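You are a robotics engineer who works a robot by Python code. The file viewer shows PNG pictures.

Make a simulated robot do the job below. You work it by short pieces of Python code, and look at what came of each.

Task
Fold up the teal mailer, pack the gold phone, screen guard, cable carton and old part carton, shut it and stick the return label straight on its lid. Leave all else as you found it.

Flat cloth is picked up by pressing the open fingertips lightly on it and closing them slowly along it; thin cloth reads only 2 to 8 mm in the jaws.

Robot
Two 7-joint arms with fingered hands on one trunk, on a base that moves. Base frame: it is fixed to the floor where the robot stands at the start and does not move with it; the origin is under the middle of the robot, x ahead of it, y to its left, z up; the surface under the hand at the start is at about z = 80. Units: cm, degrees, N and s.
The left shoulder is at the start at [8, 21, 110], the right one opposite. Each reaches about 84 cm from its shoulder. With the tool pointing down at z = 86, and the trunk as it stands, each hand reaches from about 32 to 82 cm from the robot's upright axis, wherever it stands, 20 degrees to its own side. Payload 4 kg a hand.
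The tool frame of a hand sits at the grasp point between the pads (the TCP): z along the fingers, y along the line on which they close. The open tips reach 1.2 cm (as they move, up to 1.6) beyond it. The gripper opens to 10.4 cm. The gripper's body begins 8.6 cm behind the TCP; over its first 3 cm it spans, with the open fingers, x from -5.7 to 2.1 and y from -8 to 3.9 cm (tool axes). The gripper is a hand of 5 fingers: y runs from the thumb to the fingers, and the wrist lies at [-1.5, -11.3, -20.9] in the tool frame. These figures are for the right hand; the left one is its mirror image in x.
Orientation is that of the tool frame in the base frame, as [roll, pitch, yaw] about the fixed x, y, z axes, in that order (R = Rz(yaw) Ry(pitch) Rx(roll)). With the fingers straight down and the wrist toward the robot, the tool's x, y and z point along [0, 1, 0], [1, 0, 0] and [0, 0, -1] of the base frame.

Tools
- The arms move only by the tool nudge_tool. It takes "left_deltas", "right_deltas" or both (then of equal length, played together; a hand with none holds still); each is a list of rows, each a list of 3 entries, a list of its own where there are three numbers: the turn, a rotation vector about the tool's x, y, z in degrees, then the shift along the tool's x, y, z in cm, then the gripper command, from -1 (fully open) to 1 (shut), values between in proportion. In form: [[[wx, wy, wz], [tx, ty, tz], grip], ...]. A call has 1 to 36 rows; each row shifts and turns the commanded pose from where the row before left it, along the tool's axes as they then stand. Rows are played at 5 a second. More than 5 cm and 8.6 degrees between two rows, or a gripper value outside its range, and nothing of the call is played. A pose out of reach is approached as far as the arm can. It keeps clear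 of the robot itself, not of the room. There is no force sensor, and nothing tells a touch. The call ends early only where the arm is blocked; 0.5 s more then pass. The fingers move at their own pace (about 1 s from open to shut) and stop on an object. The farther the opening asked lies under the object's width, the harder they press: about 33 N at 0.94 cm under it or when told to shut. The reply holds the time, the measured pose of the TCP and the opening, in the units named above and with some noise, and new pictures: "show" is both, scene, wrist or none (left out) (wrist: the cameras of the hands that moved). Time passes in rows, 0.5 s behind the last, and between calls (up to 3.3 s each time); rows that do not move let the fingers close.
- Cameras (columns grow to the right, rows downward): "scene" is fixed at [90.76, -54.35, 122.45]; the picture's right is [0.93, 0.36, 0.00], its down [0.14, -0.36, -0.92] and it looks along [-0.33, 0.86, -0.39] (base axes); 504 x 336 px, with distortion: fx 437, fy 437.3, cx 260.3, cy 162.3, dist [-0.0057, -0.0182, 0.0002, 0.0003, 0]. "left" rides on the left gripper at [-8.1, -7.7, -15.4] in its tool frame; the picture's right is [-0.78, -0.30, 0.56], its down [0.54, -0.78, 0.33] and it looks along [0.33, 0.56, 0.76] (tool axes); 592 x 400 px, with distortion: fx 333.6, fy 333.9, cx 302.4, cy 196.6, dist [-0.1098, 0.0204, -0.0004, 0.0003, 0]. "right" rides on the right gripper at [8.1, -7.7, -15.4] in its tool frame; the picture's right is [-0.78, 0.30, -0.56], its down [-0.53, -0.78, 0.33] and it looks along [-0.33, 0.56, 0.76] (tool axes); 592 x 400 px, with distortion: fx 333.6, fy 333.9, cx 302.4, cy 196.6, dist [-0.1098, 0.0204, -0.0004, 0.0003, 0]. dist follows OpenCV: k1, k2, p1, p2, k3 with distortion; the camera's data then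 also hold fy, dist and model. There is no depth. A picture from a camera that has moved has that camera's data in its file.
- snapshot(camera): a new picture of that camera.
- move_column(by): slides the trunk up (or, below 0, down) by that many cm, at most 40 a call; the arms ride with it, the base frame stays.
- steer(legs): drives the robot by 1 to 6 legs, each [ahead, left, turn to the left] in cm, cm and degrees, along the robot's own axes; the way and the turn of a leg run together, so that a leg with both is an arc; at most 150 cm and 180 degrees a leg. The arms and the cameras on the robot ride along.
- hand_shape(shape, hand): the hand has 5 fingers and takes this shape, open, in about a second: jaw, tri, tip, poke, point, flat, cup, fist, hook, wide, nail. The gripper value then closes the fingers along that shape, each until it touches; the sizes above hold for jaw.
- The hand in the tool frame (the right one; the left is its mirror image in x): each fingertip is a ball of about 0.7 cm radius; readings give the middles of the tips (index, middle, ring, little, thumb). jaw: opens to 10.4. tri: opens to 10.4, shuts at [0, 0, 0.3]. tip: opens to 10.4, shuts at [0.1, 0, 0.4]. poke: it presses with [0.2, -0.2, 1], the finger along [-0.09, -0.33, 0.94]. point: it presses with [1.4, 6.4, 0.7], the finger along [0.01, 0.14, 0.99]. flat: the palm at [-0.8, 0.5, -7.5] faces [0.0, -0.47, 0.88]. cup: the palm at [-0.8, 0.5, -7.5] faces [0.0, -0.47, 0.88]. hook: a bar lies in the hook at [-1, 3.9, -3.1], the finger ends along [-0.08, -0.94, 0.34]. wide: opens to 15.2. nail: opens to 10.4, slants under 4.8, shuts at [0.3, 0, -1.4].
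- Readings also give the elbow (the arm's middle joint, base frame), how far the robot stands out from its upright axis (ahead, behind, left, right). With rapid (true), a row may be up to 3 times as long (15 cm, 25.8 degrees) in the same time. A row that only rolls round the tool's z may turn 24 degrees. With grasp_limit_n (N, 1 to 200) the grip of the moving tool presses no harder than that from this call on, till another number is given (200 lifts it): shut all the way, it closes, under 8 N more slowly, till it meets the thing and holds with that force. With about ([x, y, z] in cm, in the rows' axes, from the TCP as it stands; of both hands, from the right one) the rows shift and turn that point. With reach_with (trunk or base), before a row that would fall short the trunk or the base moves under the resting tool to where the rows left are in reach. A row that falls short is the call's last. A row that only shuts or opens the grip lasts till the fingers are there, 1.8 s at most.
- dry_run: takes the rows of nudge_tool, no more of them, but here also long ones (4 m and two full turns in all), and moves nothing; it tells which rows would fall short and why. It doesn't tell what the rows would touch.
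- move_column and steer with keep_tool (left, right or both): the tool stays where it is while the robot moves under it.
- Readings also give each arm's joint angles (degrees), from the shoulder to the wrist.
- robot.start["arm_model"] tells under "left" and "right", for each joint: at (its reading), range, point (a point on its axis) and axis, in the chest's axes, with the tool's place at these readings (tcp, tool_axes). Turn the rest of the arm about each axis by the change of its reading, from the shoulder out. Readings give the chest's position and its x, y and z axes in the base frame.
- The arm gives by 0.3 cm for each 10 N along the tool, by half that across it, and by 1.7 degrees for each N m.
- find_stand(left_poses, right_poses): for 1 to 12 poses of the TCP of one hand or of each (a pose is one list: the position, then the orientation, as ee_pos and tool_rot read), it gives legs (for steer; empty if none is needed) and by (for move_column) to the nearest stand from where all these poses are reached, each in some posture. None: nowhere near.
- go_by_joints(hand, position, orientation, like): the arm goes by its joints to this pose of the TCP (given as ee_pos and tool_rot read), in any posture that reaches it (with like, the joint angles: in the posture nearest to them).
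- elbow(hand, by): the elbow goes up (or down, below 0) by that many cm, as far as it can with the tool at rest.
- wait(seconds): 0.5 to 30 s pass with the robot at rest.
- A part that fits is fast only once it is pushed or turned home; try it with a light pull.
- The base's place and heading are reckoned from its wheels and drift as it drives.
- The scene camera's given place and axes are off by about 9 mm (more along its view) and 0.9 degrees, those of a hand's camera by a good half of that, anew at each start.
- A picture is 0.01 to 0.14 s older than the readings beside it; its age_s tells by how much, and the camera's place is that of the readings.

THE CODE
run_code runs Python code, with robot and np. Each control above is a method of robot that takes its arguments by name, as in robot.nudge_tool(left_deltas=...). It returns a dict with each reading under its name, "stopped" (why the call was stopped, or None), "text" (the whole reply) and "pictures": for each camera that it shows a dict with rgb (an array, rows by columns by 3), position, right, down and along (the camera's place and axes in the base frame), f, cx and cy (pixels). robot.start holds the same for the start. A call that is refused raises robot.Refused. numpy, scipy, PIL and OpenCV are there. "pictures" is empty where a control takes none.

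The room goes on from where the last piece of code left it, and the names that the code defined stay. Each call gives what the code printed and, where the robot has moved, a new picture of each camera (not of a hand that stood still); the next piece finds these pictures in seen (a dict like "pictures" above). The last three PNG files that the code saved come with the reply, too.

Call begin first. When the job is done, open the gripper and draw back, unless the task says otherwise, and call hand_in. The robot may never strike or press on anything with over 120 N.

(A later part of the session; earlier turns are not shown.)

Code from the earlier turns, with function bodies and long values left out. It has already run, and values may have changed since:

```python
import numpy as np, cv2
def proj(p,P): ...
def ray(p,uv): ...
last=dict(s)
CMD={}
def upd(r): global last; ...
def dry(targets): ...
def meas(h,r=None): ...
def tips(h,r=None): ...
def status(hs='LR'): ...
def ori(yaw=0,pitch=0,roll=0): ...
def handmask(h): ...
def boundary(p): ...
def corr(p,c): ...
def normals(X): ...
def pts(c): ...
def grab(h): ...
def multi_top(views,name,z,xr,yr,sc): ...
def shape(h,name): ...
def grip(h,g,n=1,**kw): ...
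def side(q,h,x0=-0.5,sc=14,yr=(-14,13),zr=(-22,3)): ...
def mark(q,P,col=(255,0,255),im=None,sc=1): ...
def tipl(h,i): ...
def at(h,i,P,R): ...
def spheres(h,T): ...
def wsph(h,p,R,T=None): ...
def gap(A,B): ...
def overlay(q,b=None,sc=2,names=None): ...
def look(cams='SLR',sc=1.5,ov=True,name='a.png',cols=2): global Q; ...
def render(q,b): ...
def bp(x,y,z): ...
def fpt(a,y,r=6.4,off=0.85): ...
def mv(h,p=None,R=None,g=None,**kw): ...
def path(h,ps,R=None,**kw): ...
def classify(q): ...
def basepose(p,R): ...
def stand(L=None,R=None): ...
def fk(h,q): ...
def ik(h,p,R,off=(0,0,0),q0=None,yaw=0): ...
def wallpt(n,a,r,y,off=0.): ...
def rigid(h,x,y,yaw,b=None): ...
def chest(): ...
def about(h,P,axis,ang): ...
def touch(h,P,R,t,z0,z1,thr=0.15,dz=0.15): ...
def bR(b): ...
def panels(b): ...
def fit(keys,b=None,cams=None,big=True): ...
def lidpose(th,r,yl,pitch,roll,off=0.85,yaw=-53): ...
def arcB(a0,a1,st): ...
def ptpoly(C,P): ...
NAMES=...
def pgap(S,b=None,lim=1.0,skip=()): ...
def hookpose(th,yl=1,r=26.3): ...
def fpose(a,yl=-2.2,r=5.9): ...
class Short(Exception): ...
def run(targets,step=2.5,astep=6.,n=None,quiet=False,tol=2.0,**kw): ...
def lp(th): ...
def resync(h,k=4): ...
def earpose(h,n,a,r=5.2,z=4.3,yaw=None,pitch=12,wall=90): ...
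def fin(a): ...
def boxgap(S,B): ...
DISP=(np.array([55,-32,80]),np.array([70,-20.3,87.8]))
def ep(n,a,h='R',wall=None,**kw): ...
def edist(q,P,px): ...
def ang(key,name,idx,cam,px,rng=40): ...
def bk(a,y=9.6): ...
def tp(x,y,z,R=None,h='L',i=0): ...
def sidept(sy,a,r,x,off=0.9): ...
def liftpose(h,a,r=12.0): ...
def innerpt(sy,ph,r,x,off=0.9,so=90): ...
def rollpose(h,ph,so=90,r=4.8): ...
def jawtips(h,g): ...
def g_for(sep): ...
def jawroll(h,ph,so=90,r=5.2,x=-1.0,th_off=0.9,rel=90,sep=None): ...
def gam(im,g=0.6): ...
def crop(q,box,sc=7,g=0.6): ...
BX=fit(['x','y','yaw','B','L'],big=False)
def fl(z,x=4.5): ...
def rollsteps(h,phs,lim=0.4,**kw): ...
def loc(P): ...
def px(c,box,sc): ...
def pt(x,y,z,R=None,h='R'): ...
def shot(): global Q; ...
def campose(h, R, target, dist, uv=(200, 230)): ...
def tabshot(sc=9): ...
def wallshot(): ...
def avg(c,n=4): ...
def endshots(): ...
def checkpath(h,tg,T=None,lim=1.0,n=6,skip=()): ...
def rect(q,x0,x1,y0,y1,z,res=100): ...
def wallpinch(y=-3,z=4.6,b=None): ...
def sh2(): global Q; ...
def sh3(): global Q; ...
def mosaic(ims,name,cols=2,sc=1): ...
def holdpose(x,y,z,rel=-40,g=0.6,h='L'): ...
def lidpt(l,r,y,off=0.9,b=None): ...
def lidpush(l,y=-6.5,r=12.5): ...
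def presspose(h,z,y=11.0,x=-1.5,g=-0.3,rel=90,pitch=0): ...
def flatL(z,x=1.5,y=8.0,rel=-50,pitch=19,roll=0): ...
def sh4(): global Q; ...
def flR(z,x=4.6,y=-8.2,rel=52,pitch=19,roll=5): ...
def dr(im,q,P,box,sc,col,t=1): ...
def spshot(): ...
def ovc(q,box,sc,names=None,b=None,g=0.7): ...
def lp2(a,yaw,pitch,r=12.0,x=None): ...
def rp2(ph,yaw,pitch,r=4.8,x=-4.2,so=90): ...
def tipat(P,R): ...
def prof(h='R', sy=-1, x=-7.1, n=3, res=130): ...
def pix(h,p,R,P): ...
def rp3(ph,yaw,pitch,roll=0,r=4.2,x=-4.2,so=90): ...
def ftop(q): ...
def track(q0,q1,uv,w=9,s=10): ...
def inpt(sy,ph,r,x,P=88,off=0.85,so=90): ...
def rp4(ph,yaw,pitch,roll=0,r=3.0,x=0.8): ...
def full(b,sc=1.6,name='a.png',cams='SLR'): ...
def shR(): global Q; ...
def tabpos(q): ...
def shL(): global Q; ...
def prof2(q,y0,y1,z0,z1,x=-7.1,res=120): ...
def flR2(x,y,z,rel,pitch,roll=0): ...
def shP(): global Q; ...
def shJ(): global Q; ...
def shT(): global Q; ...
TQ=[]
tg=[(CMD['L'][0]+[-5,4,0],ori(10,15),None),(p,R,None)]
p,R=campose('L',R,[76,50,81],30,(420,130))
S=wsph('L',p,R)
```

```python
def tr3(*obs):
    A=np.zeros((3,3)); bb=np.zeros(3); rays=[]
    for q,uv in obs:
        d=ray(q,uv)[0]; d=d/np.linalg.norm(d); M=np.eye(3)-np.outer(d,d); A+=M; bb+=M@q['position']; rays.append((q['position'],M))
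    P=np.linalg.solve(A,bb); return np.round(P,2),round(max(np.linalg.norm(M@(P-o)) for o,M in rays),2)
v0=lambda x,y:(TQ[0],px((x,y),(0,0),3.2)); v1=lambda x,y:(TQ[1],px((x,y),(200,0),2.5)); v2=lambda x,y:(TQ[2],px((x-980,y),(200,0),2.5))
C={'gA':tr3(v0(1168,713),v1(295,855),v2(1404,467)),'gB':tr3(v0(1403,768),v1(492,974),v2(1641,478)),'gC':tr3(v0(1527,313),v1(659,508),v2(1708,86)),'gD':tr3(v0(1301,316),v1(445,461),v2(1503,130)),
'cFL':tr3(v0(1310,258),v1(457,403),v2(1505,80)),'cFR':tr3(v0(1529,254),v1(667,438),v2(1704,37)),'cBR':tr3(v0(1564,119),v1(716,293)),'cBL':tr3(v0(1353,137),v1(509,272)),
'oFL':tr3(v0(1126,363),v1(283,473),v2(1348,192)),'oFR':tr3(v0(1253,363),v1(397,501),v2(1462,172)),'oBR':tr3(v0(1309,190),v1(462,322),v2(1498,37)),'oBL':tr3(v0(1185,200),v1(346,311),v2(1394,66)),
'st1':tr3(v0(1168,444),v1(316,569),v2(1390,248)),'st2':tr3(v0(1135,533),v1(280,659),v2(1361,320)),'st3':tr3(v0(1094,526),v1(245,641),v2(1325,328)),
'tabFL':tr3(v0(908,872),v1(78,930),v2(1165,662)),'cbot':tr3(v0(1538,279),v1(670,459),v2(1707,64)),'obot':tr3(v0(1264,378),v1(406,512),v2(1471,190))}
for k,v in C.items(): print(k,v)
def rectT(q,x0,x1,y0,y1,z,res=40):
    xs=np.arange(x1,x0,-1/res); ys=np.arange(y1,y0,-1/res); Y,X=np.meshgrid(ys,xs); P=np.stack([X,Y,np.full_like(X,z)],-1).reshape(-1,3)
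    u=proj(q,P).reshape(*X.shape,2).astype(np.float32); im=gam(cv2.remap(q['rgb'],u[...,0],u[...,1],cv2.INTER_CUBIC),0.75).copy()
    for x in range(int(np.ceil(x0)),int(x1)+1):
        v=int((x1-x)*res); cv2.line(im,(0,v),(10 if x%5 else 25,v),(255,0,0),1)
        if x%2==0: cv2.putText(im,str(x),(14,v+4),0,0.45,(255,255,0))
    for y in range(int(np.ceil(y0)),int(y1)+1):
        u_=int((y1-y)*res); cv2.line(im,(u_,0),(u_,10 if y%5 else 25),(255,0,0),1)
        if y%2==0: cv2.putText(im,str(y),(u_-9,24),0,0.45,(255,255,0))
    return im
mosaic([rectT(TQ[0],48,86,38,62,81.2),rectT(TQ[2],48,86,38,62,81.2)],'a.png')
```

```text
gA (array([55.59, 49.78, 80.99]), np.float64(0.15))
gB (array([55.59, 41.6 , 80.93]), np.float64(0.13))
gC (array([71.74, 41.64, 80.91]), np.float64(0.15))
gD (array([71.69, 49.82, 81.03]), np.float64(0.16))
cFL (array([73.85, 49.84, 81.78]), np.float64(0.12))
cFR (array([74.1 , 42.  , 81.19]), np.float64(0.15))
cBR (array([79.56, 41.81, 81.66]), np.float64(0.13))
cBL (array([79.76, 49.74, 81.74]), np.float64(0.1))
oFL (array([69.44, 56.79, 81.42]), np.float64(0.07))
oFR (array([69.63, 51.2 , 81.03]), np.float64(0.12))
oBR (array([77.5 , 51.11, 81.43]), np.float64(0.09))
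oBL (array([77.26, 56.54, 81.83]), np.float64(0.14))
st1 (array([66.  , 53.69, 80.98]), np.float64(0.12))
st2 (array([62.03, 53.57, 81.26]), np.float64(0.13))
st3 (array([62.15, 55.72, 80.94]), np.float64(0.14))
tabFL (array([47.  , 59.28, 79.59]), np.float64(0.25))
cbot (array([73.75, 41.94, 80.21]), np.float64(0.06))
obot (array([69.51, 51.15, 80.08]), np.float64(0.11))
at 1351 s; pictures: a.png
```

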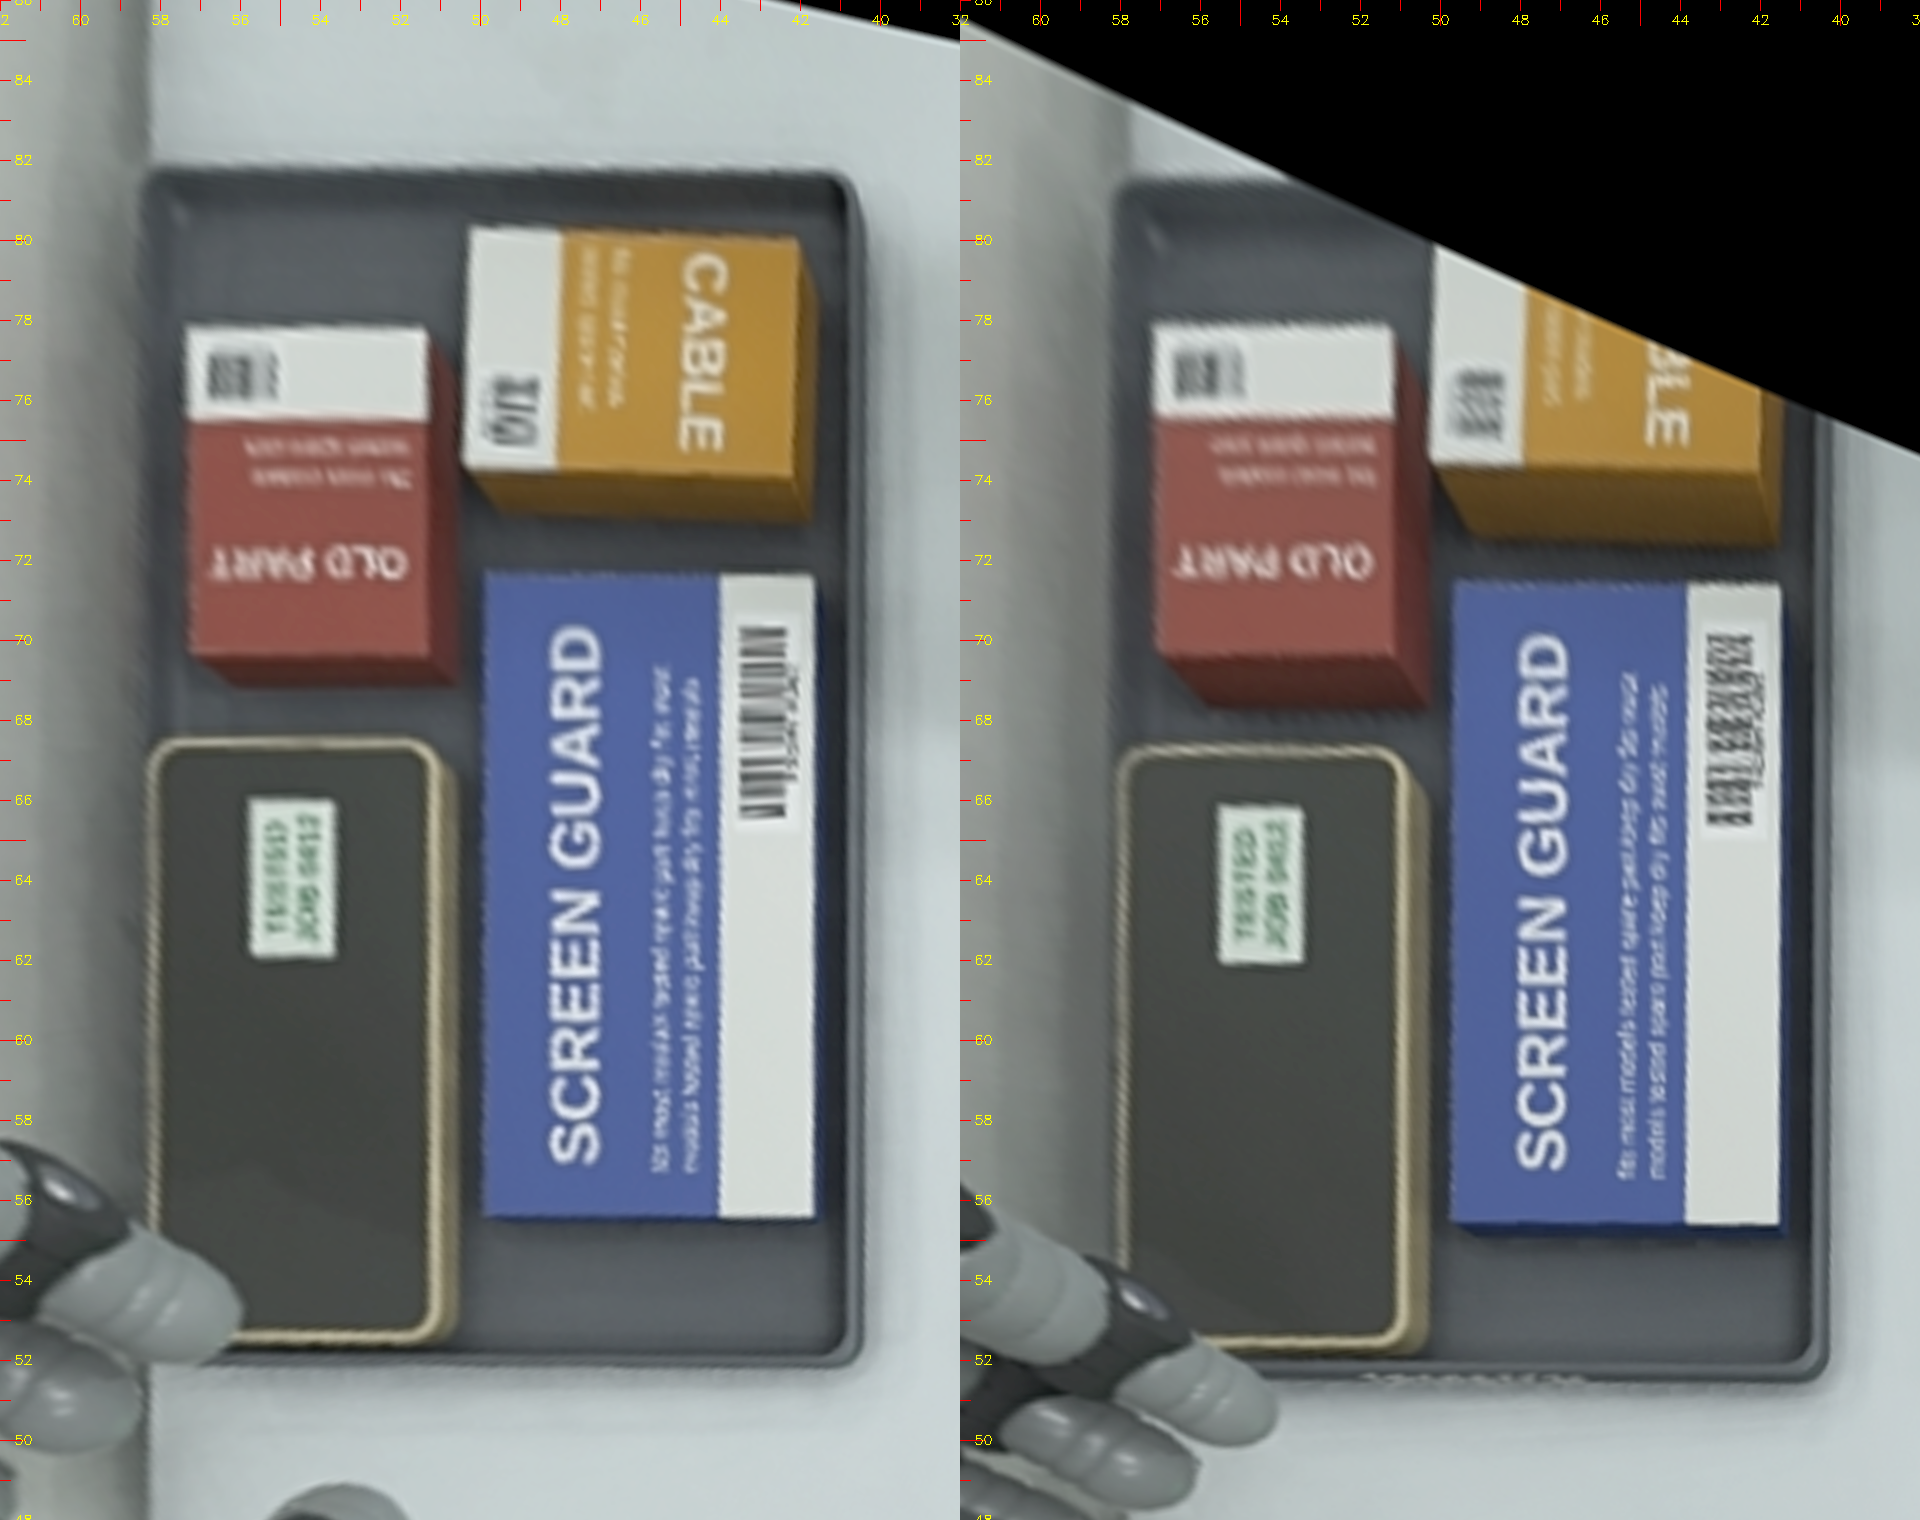

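```python
mv('L',np.array([52,42,99.]),ori(10,5),step=2.5,quiet=True)
p,R,g=jawroll('R',181,r=4.2,x=-0.8,th_off=0.8)
tg=[(p+[0,0,12],R,0.3),(p,R,0.3)]; checkpath('R',tg,T=jawtips('R',0.3))
run({'R':tg[:1]},step=2.5,quiet=True)
Q={c:avg(c,2) for c in 'SLR'}
b=fit(['x','y','yaw','B'],big=True); BX.update(b)
p,R,g=jawroll('R',181,r=4.2,x=-0.8,th_off=0.8)
run({'R':[(p+[0,0,7],R,0.3),(p,R,0.3)]},step=1.5)
grip('R',1.0,n=5,grasp_limit_n=25); print(last['right_opening'],np.round(meas('R')[0]-CMD['R'][0],2))
look('SR',ov=True)
```

```text
{} minz 94.7 disp 20.0 tray 32.6 other 24.0 (0.0, [-12, 70, -13, 53, 45, -100, -49], [34.0, -16.0, 99.0], [56.0, -6.0, 117.0])
{} minz 82.7 disp 17.8 tray 29.0 other 24.7 (0.0, [-11, 57, -16, 53, 45, -88, -56], [31.0, -17.0, 93.0], [56.0, -6.0, 105.0])
fit 939 {'x': 57.7, 'y': 16.4, 'yaw': -5.6, 'B': 84.8}
R pos [55.76  5.37 83.62] err [-0.1  -0.16 -0.2 ] aerr 0.2 open 3.61 j [-6, 58, -27, 53, 54, -85, -54] elb [ 30. -20.  95.]
1.33 [-0.1  -0.16 -0.15]
at 1361 s; pictures: scene, right, left, a.png
```

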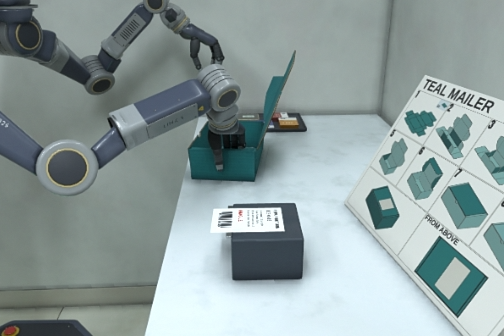

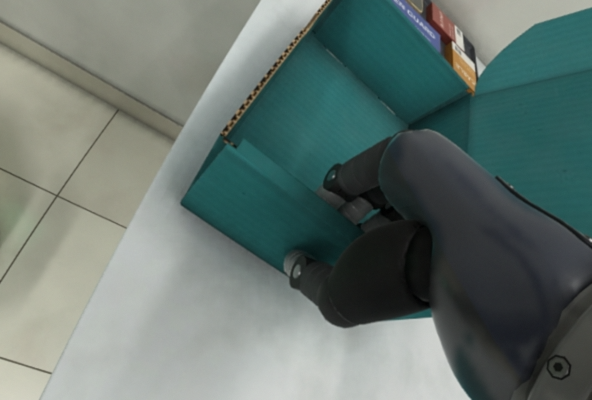

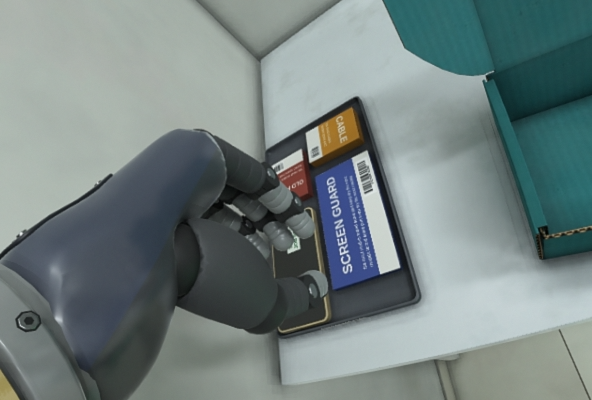

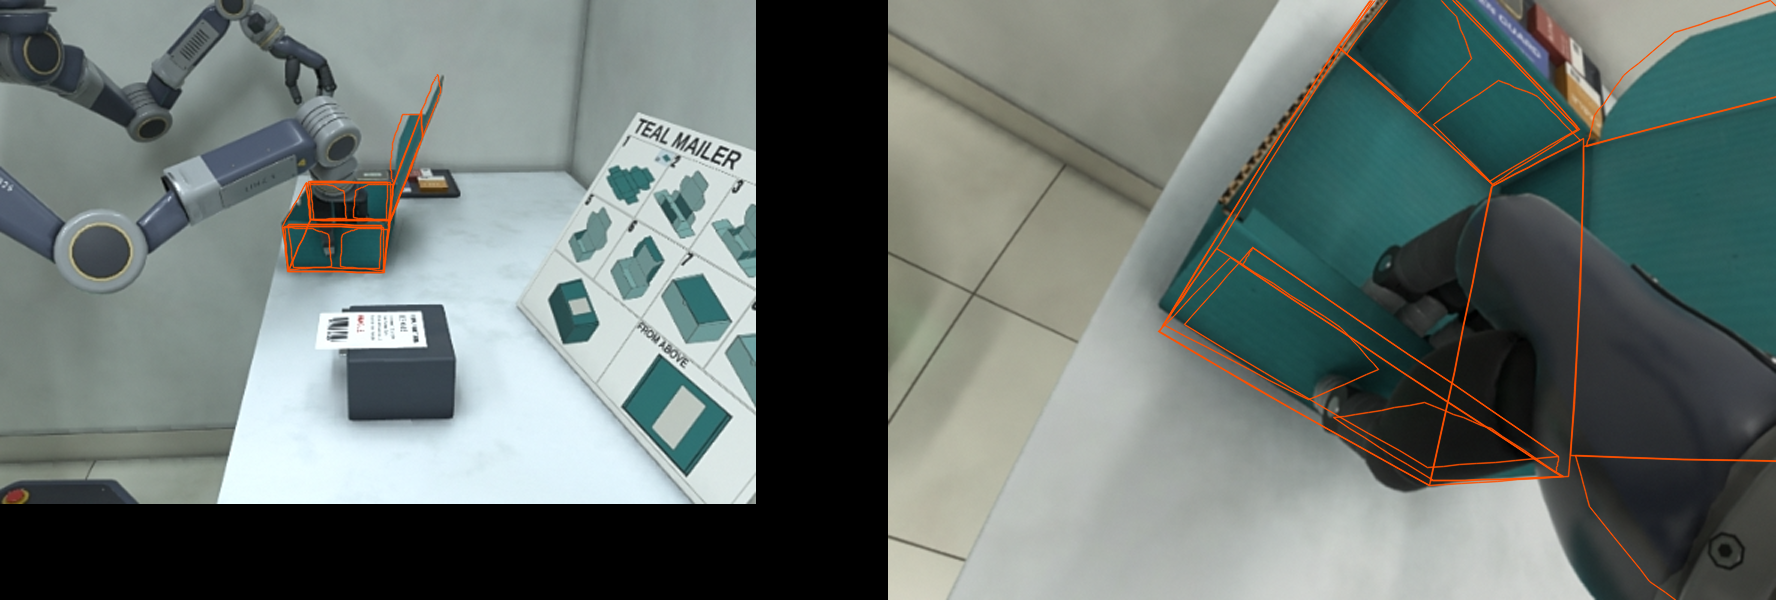

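```python
upd(robot.wait(seconds=0.5)); print(last['right_opening'])
Q={c:avg(c,2) for c in 'SLR'}
b=fit(['x','y','yaw'],big=True); BX.update(b)
p,R=rigid('R',58.5,8.5,0); print(ik('R',p,R),boxgap(wsph('R',p,R),DISP))
mv('R',p,R,step=0.8,astep=1.0)
Q={c:avg(c,2) for c in 'SLR'}
b=fit(['x','y','yaw'],b={**BX,'x':58.5,'y':8.5,'yaw':0},big=True); BX.update(b)
grip('R',0.3,n=4,grasp_limit_n=200)
mv('R',CMD['R'][0]+[0,0,13],step=1.5,quiet=True)
Q={c:avg(c,2) for c in 'SLR'}
b=fit(['x','y','yaw','B','L','F'],big=True); BX.update(b)
full(BX)
```

```text
1.32
fit 1612 {'x': 58.1, 'y': 17.0, 'yaw': -8.6}
(0.0, [2, 63, -25, 44, 59, -93, -72], [33.0, -23.0, 96.0], [60.0, -14.0, 105.0]) (11.4, 'fl1')
R pos [57.98 -3.27 83.8 ] err [-0.04 -0.07 -0.02] aerr 0.4 open 1.24 j [3, 63, -26, 46, 60, -93, -72] elb [ 31. -23.  97.]
fit 1327 {'x': 58.8, 'y': 8.2, 'yaw': -0.9}
fit 861 {'x': 58.7, 'y': 8.3, 'yaw': -0.8, 'B': 84.4, 'L': -14.6, 'F': 89.7}
at 1368 s; pictures: scene, right, a.png
```

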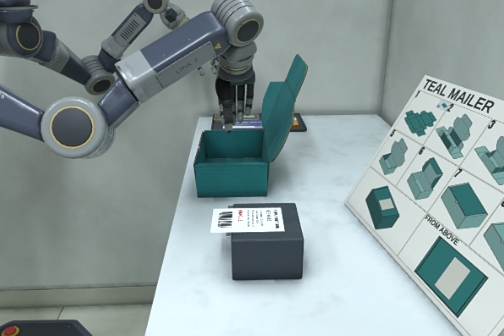

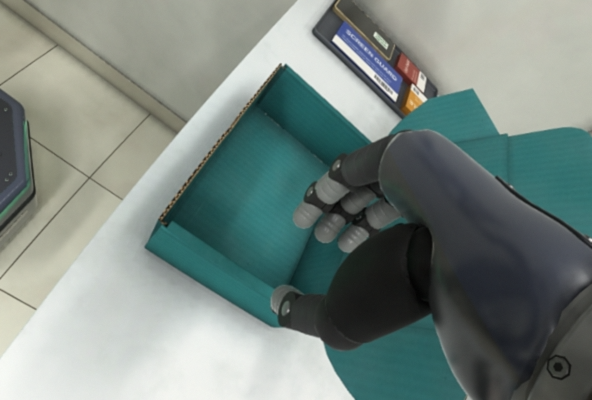

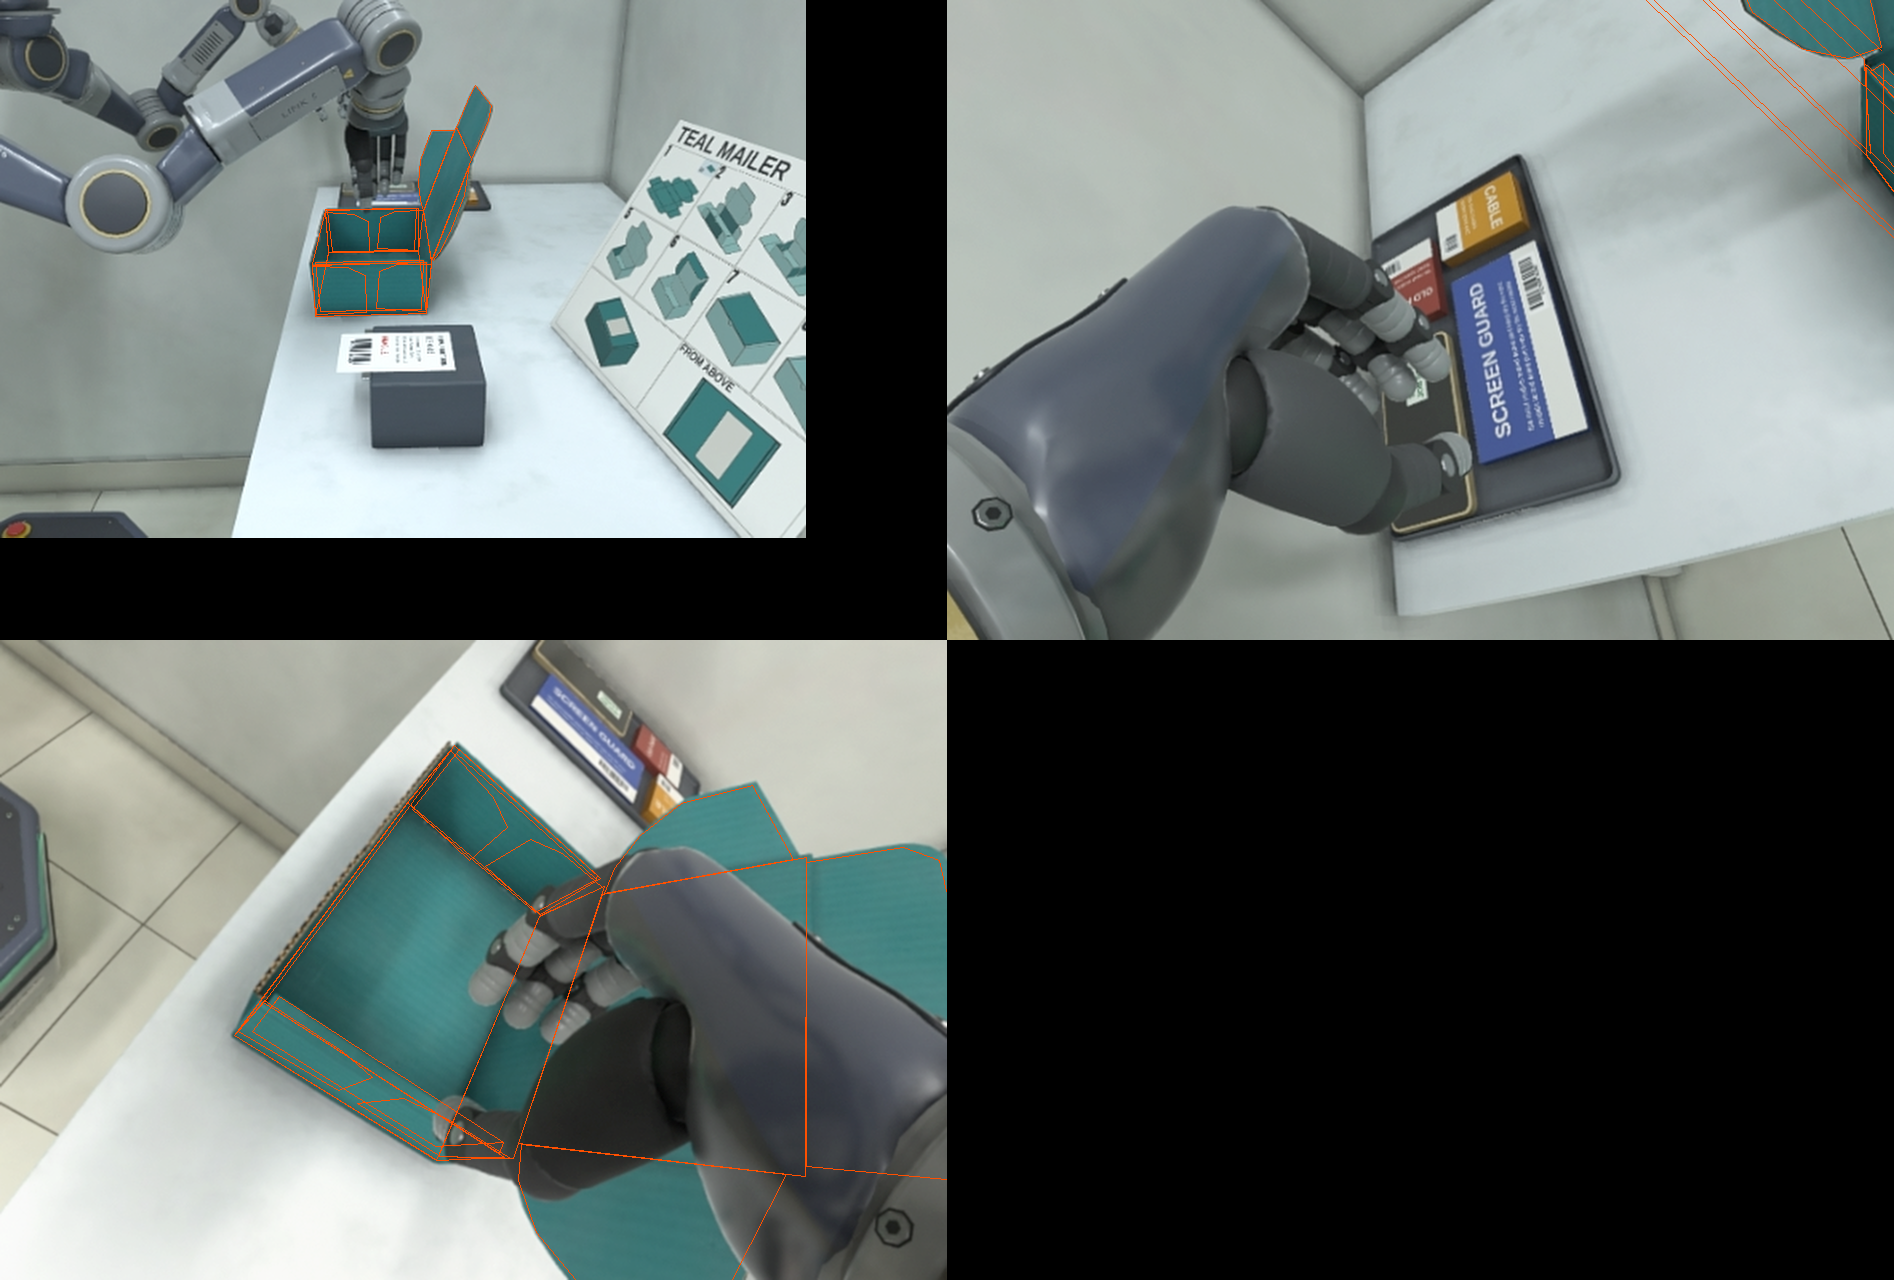

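```python
BX['F']=87
run({'R':[(np.array([58,-13,103.]),ori(50,10),0.3)],'L':[(np.array([60,40,99.]),ori(10,0),None)]},step=2.5,quiet=True)
r=upd(robot.steer(legs=[[12,0,0]],keep_tool='both')); print(r['stopped'],r['robot x, y, heading'],r['stands out'])
resync('L',2); resync('R',2); status()
def chk(h,p,R,g):
    S=wsph(h,p,R,jawtips(h,g)); i=(S[:,1]+S[:,3]).argmax()
    return 'ymax %.1f %s'%((S[:,1]+S[:,3]).max(),NAMES[i]),pgap(S,lim=2),ik(h,p,R),np.round(np.array(p)+jawtips(h,g)@R.T,1).tolist()
gop=lambda w:1-w/5.2
print(np.round(jawtips('L',gop(6.8)),2),np.round(jawtips('L',gop(9)),2))
print('cable',chk('L',[76.9,45.2,81.5],ori(0,0),gop(6.8)))
for roll in(-15,15): print('old',roll,chk('L',[73.5,53.3,81.6],ori(0,0,roll),gop(9.0)))
print('guard',chk('L',[71.6,46.7,81.5],ori(90,0),gop(9.0)))
print('phone',chk('L',[60,48.7,81.5],ori(90,0),gop(8.5)))
print('box',chk('L',bp(0,0,2),ori(0,0),gop(9.0)))
```

```text
None [8.59, 4.08, 24.2] [56.0, 27.0, 52.9, 35.1]
L pos [60.31 39.98 99.14] err [0.02 0.   0.  ] aerr 0.0 open 1.89 j [64, 66, -43, 100, 49, -101, 16] elb [28. 46. 98.]
R pos [ 58.27 -13.01 102.79] err [-0. -0.  0.] aerr 0.0 open 3.67 j [20, 55, -15, 106, 57, -112, -13] elb [ 39. -30.  93.]
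[[-0.57  3.92  0.39]
 [ 1.09  4.01  0.33]
 [ 2.88  3.94  0.15]
 [ 4.32  3.93 -1.18]
 [-0.03 -4.07  0.28]] [[-0.46  4.85  0.36]
 [ 1.08  5.04  0.33]
 [ 2.84  4.67  0.21]
 [ 4.3   4.36 -1.26]
 [-0.05 -5.05  0.24]]
cable ('ymax 51.3 wr', {}, (0.0, [45, 64, -46, 43, 51, -61, -17], [37.0, 40.0, 97.0], [66.0, 47.0, 102.0]), [[80.8, 44.6, 81.1], [80.9, 46.3, 81.2], [80.8, 48.1, 81.3], [80.8, 49.5, 82.7], [72.8, 45.2, 81.2]])
old -15 ('ymax 64.8 wr', {}, (0.13, [45, 75, -30, 12, 65, -66, -43], [38.0, 42.0, 102.0], [62.0, 60.0, 101.0]), [[78.4, 52.8, 81.4], [78.5, 54.3, 81.0], [78.2, 56.0, 80.7], [77.9, 57.8, 81.7], [68.4, 53.2, 81.4]])
old 15 ('ymax 57.8 lt5', {}, (0.0, [53, 63, -52, 50, 43, -58, -20], [33.0, 43.0, 97.0], [62.0, 49.0, 102.0]), [[78.4, 52.9, 81.1], [78.5, 54.4, 81.6], [78.2, 56.1, 82.1], [77.9, 57.1, 83.9], [68.4, 53.3, 81.4]])
guard ('ymax 54.3 md2', {}, (0.0, [34, 67, -56, 44, 14, -94, 89], [40.0, 38.0, 99.0], [70.0, 35.0, 102.0]), [[72.1, 51.6, 81.1], [70.5, 51.7, 81.2], [68.8, 51.4, 81.3], [67.3, 51.1, 82.8], [71.7, 41.6, 81.3]])
phone ('ymax 56.3 md2', {}, (0.0, [55, 51, -55, 78, 4, -106, 82], [30.0, 40.0, 92.0], [59.0, 37.0, 102.0]), [[60.5, 53.3, 81.1], [58.9, 53.5, 81.2], [57.2, 53.2, 81.3], [55.7, 53.0, 82.7], [60.0, 43.9, 81.2]])
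box ('ymax 14.4 wr', {'base': (0.8, 'ix5'), 'F': (0.4, 'th2'), 'B': (0.3, 'md2'), 'L': (0.6, 'md2')}, (0.0, [32, 42, -72, 108, 14, -93, 50], [34.0, 33.0, 89.0], [47.0, 10.0, 103.0]), [[63.5, 7.8, 81.8], [63.7, 9.3, 81.8], [63.4, 11.1, 81.9], [63.0, 12.6, 83.4], [53.6, 8.2, 81.9]])
at 1377 s; pictures: scene, right, left
```

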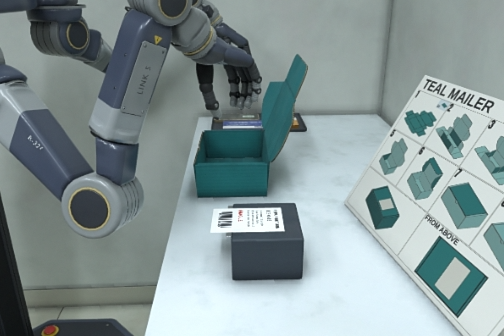

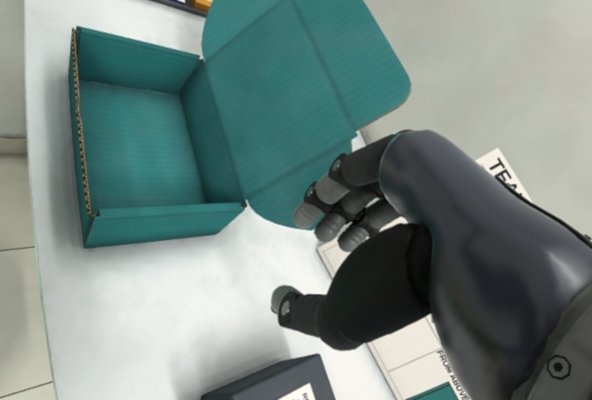

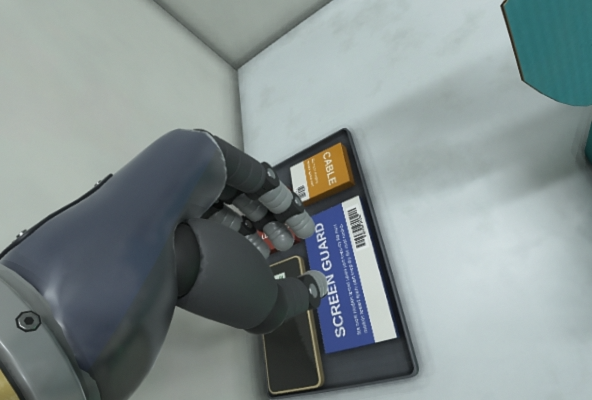

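```python
def land(h,z,box,zr,res=45):
    q=avg(h,3); Q[h]=q; x0,x1,y0,y1=box; im=rectT(q,x0,x1,y0,y1,zr,res)
    for t in tips(h): cv2.circle(im,(int((y1-t[1])*res),int((x1-t[0])*res)),int(0.7*res),(255,0,255),1)
    return im
g=gop(6.6)
run({'L':[(np.array([76.75,45.3,91.]),ori(0,0),g),(np.array([76.75,45.3,85.5]),ori(0,0),g)]},step=2.0)
grip('L',g,n=2); print(last['left_opening'],np.round(tips('L'),2))
mosaic([land('L',0,(66,85,39,57),81.8),crop(Q['L'],(150,50,500,400),2.4)],'a.png')
```

```text
L pos [76.71 45.27 85.44] err [-0.04 -0.03 -0.06] aerr 0.3 open 6.77 j [46, 66, -44, 49, 49, -66, -14] elb [35. 41. 99.]
6.77 [[80.77 44.59 85.05]
 [80.84 46.39 85.08]
 [80.77 48.08 85.39]
 [80.96 49.56 86.7 ]
 [72.63 45.24 85.19]]
at 1380 s; pictures: scene, left, a.png
```

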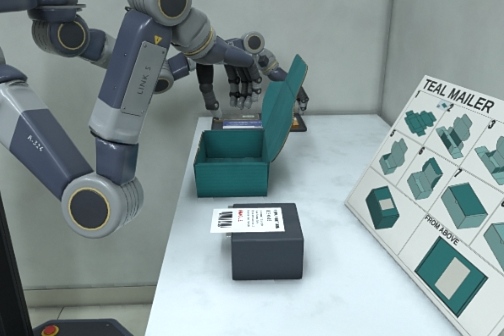

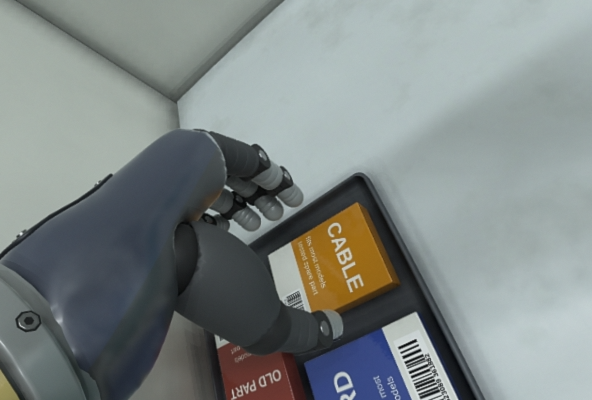

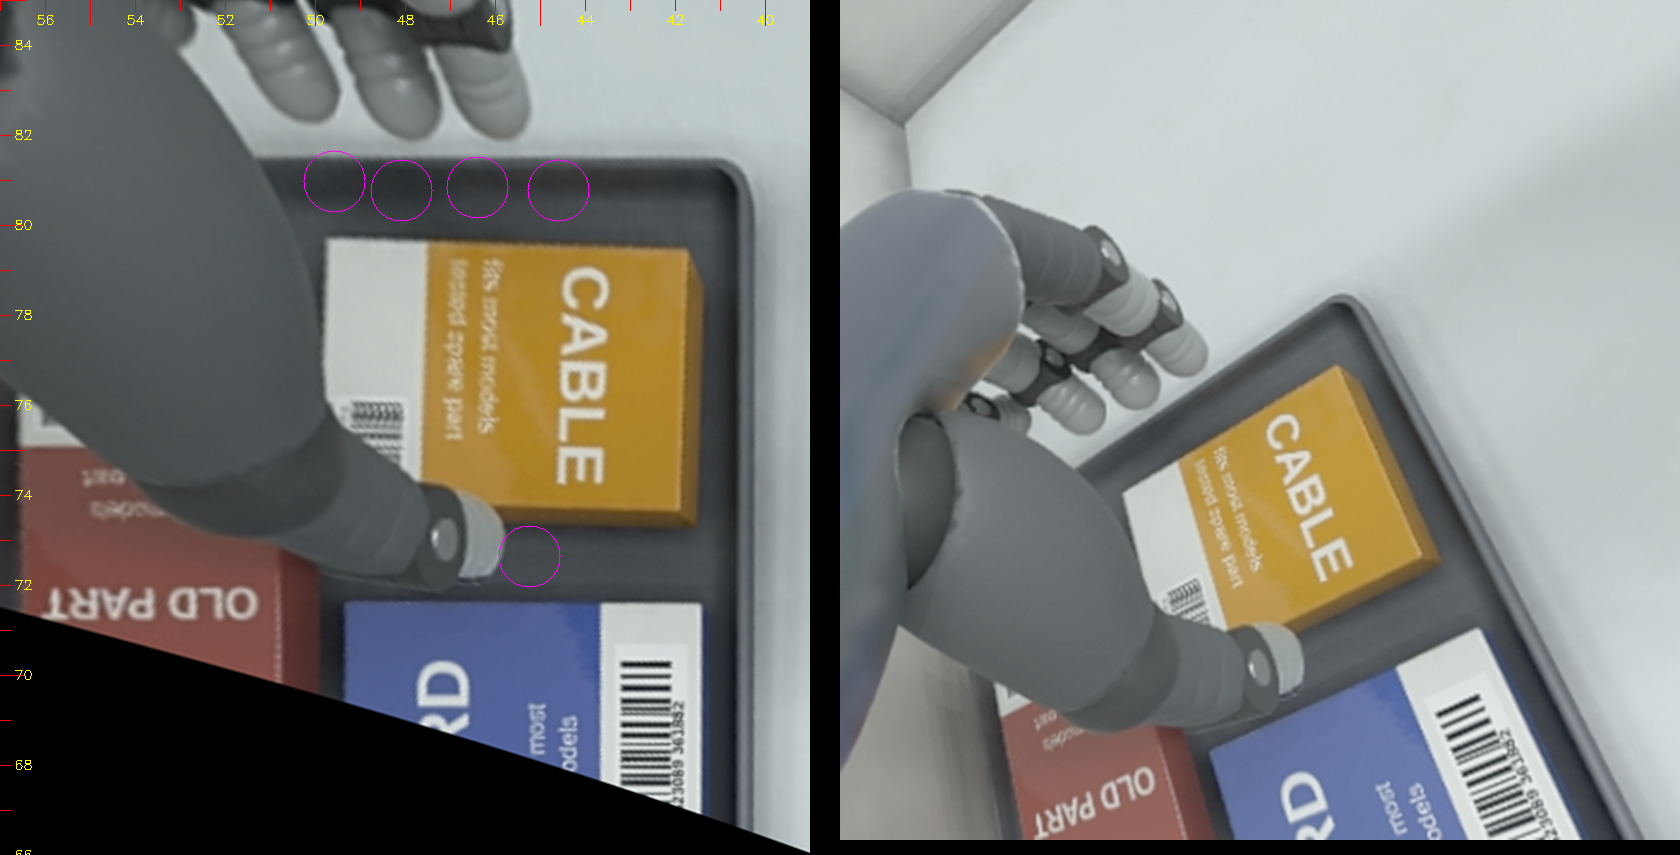

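```python
mv('L',np.array([76.65,45.2,82.6]),ori(1,0),step=0.8,quiet=True)
mv('L',np.array([76.65,45.2,81.7]),step=0.3); print(np.round(tips('L')[:,2],2))
grip('L',1.0,n=1,grasp_limit_n=10); upd(robot.wait(seconds=0.5)); print(last['left_opening'],np.round(tips('L'),2))
ims=[avg('L',1)['rgb']]
mv('L',CMD['L'][0]+[0,0,5],step=0.8); ims.append(avg('L',1)['rgb'])
mosaic(ims,'a.png',sc=1.5)
```

```text
L pos [76.74 45.05 81.77] err [ 0.09 -0.15  0.07] aerr 0.3 open 6.77 j [46, 64, -46, 47, 49, -62, -14] elb [35. 41. 97.]
[81.34 81.37 81.68 82.98 81.5 ]
5.08 [[79.9  44.53 81.35]
 [79.77 46.2  81.32]
 [79.86 47.95 81.68]
 [79.29 49.41 82.96]
 [72.98 45.04 81.47]]
L pos [76.56 45.15 86.56] err [-0.09 -0.05 -0.14] aerr 0.3 open 5.02 j [46, 68, -45, 50, 50, -68, -12] elb [36. 41. 99.]
at 1386 s; pictures: scene, left, a.png
```

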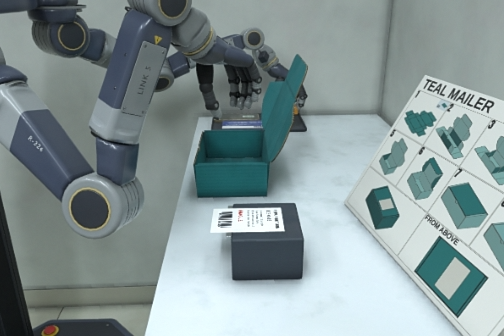

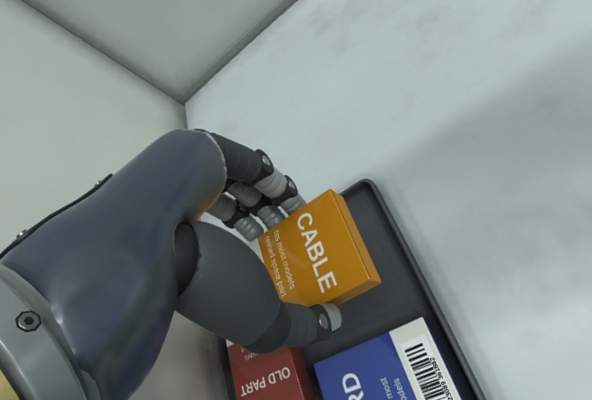

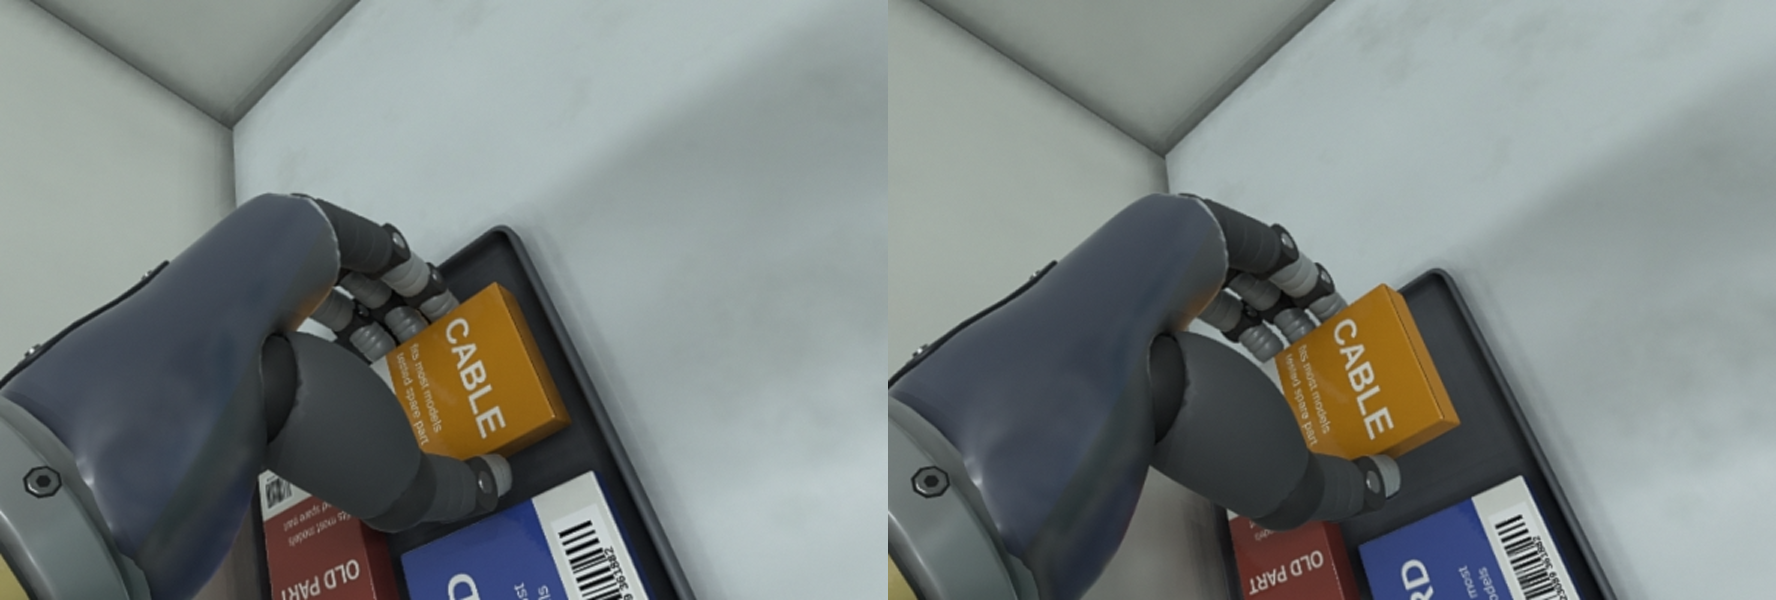

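```python
import inspect
status()
print(BX)
```

```text
L pos [76.56 45.15 86.56] err [-0.09 -0.05 -0.14] aerr 0.3 open 5.02 j [46, 68, -45, 50, 50, -68, -12] elb [36. 41. 99.]
R pos [ 58.27 -13.01 102.78] err [-0.   -0.   -0.01] aerr 0.0 open 3.67 j [20, 55, -15, 106, 57, -112, -13] elb [ 39. -30.  93.]
{'x': 58.686802813876305, 'y': 8.25294437996652, 'yaw': -0.8339640080342721, 'F': 87, 'B': 84.44507341384255, 'L': -14.615014073671487, 'T': -1.810804807495579, 'DL': 22.85365182627258, 'DR': 4.576193662928054, 'FL': 94, 'FR': 92, 'BL': 94, 'BR': 90, 'SL': 90, 'SR': 90, 'PL': 80, 'PR': 83, 'IL': 100, 'IR': 97, 'z': 0, 'tilt': 0, 'roll': 0}
at 1386 s; pictures: none, as the robot has not moved
```

```python
Q={c:avg(c,2) for c in 'SLR'}
mosaic([Q['S']['rgb'],Q['L']['rgb'],Q['R']['rgb']],'a.png',2,1.6)
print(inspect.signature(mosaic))
```

```text
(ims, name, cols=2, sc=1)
at 1386 s; pictures: a.png
```

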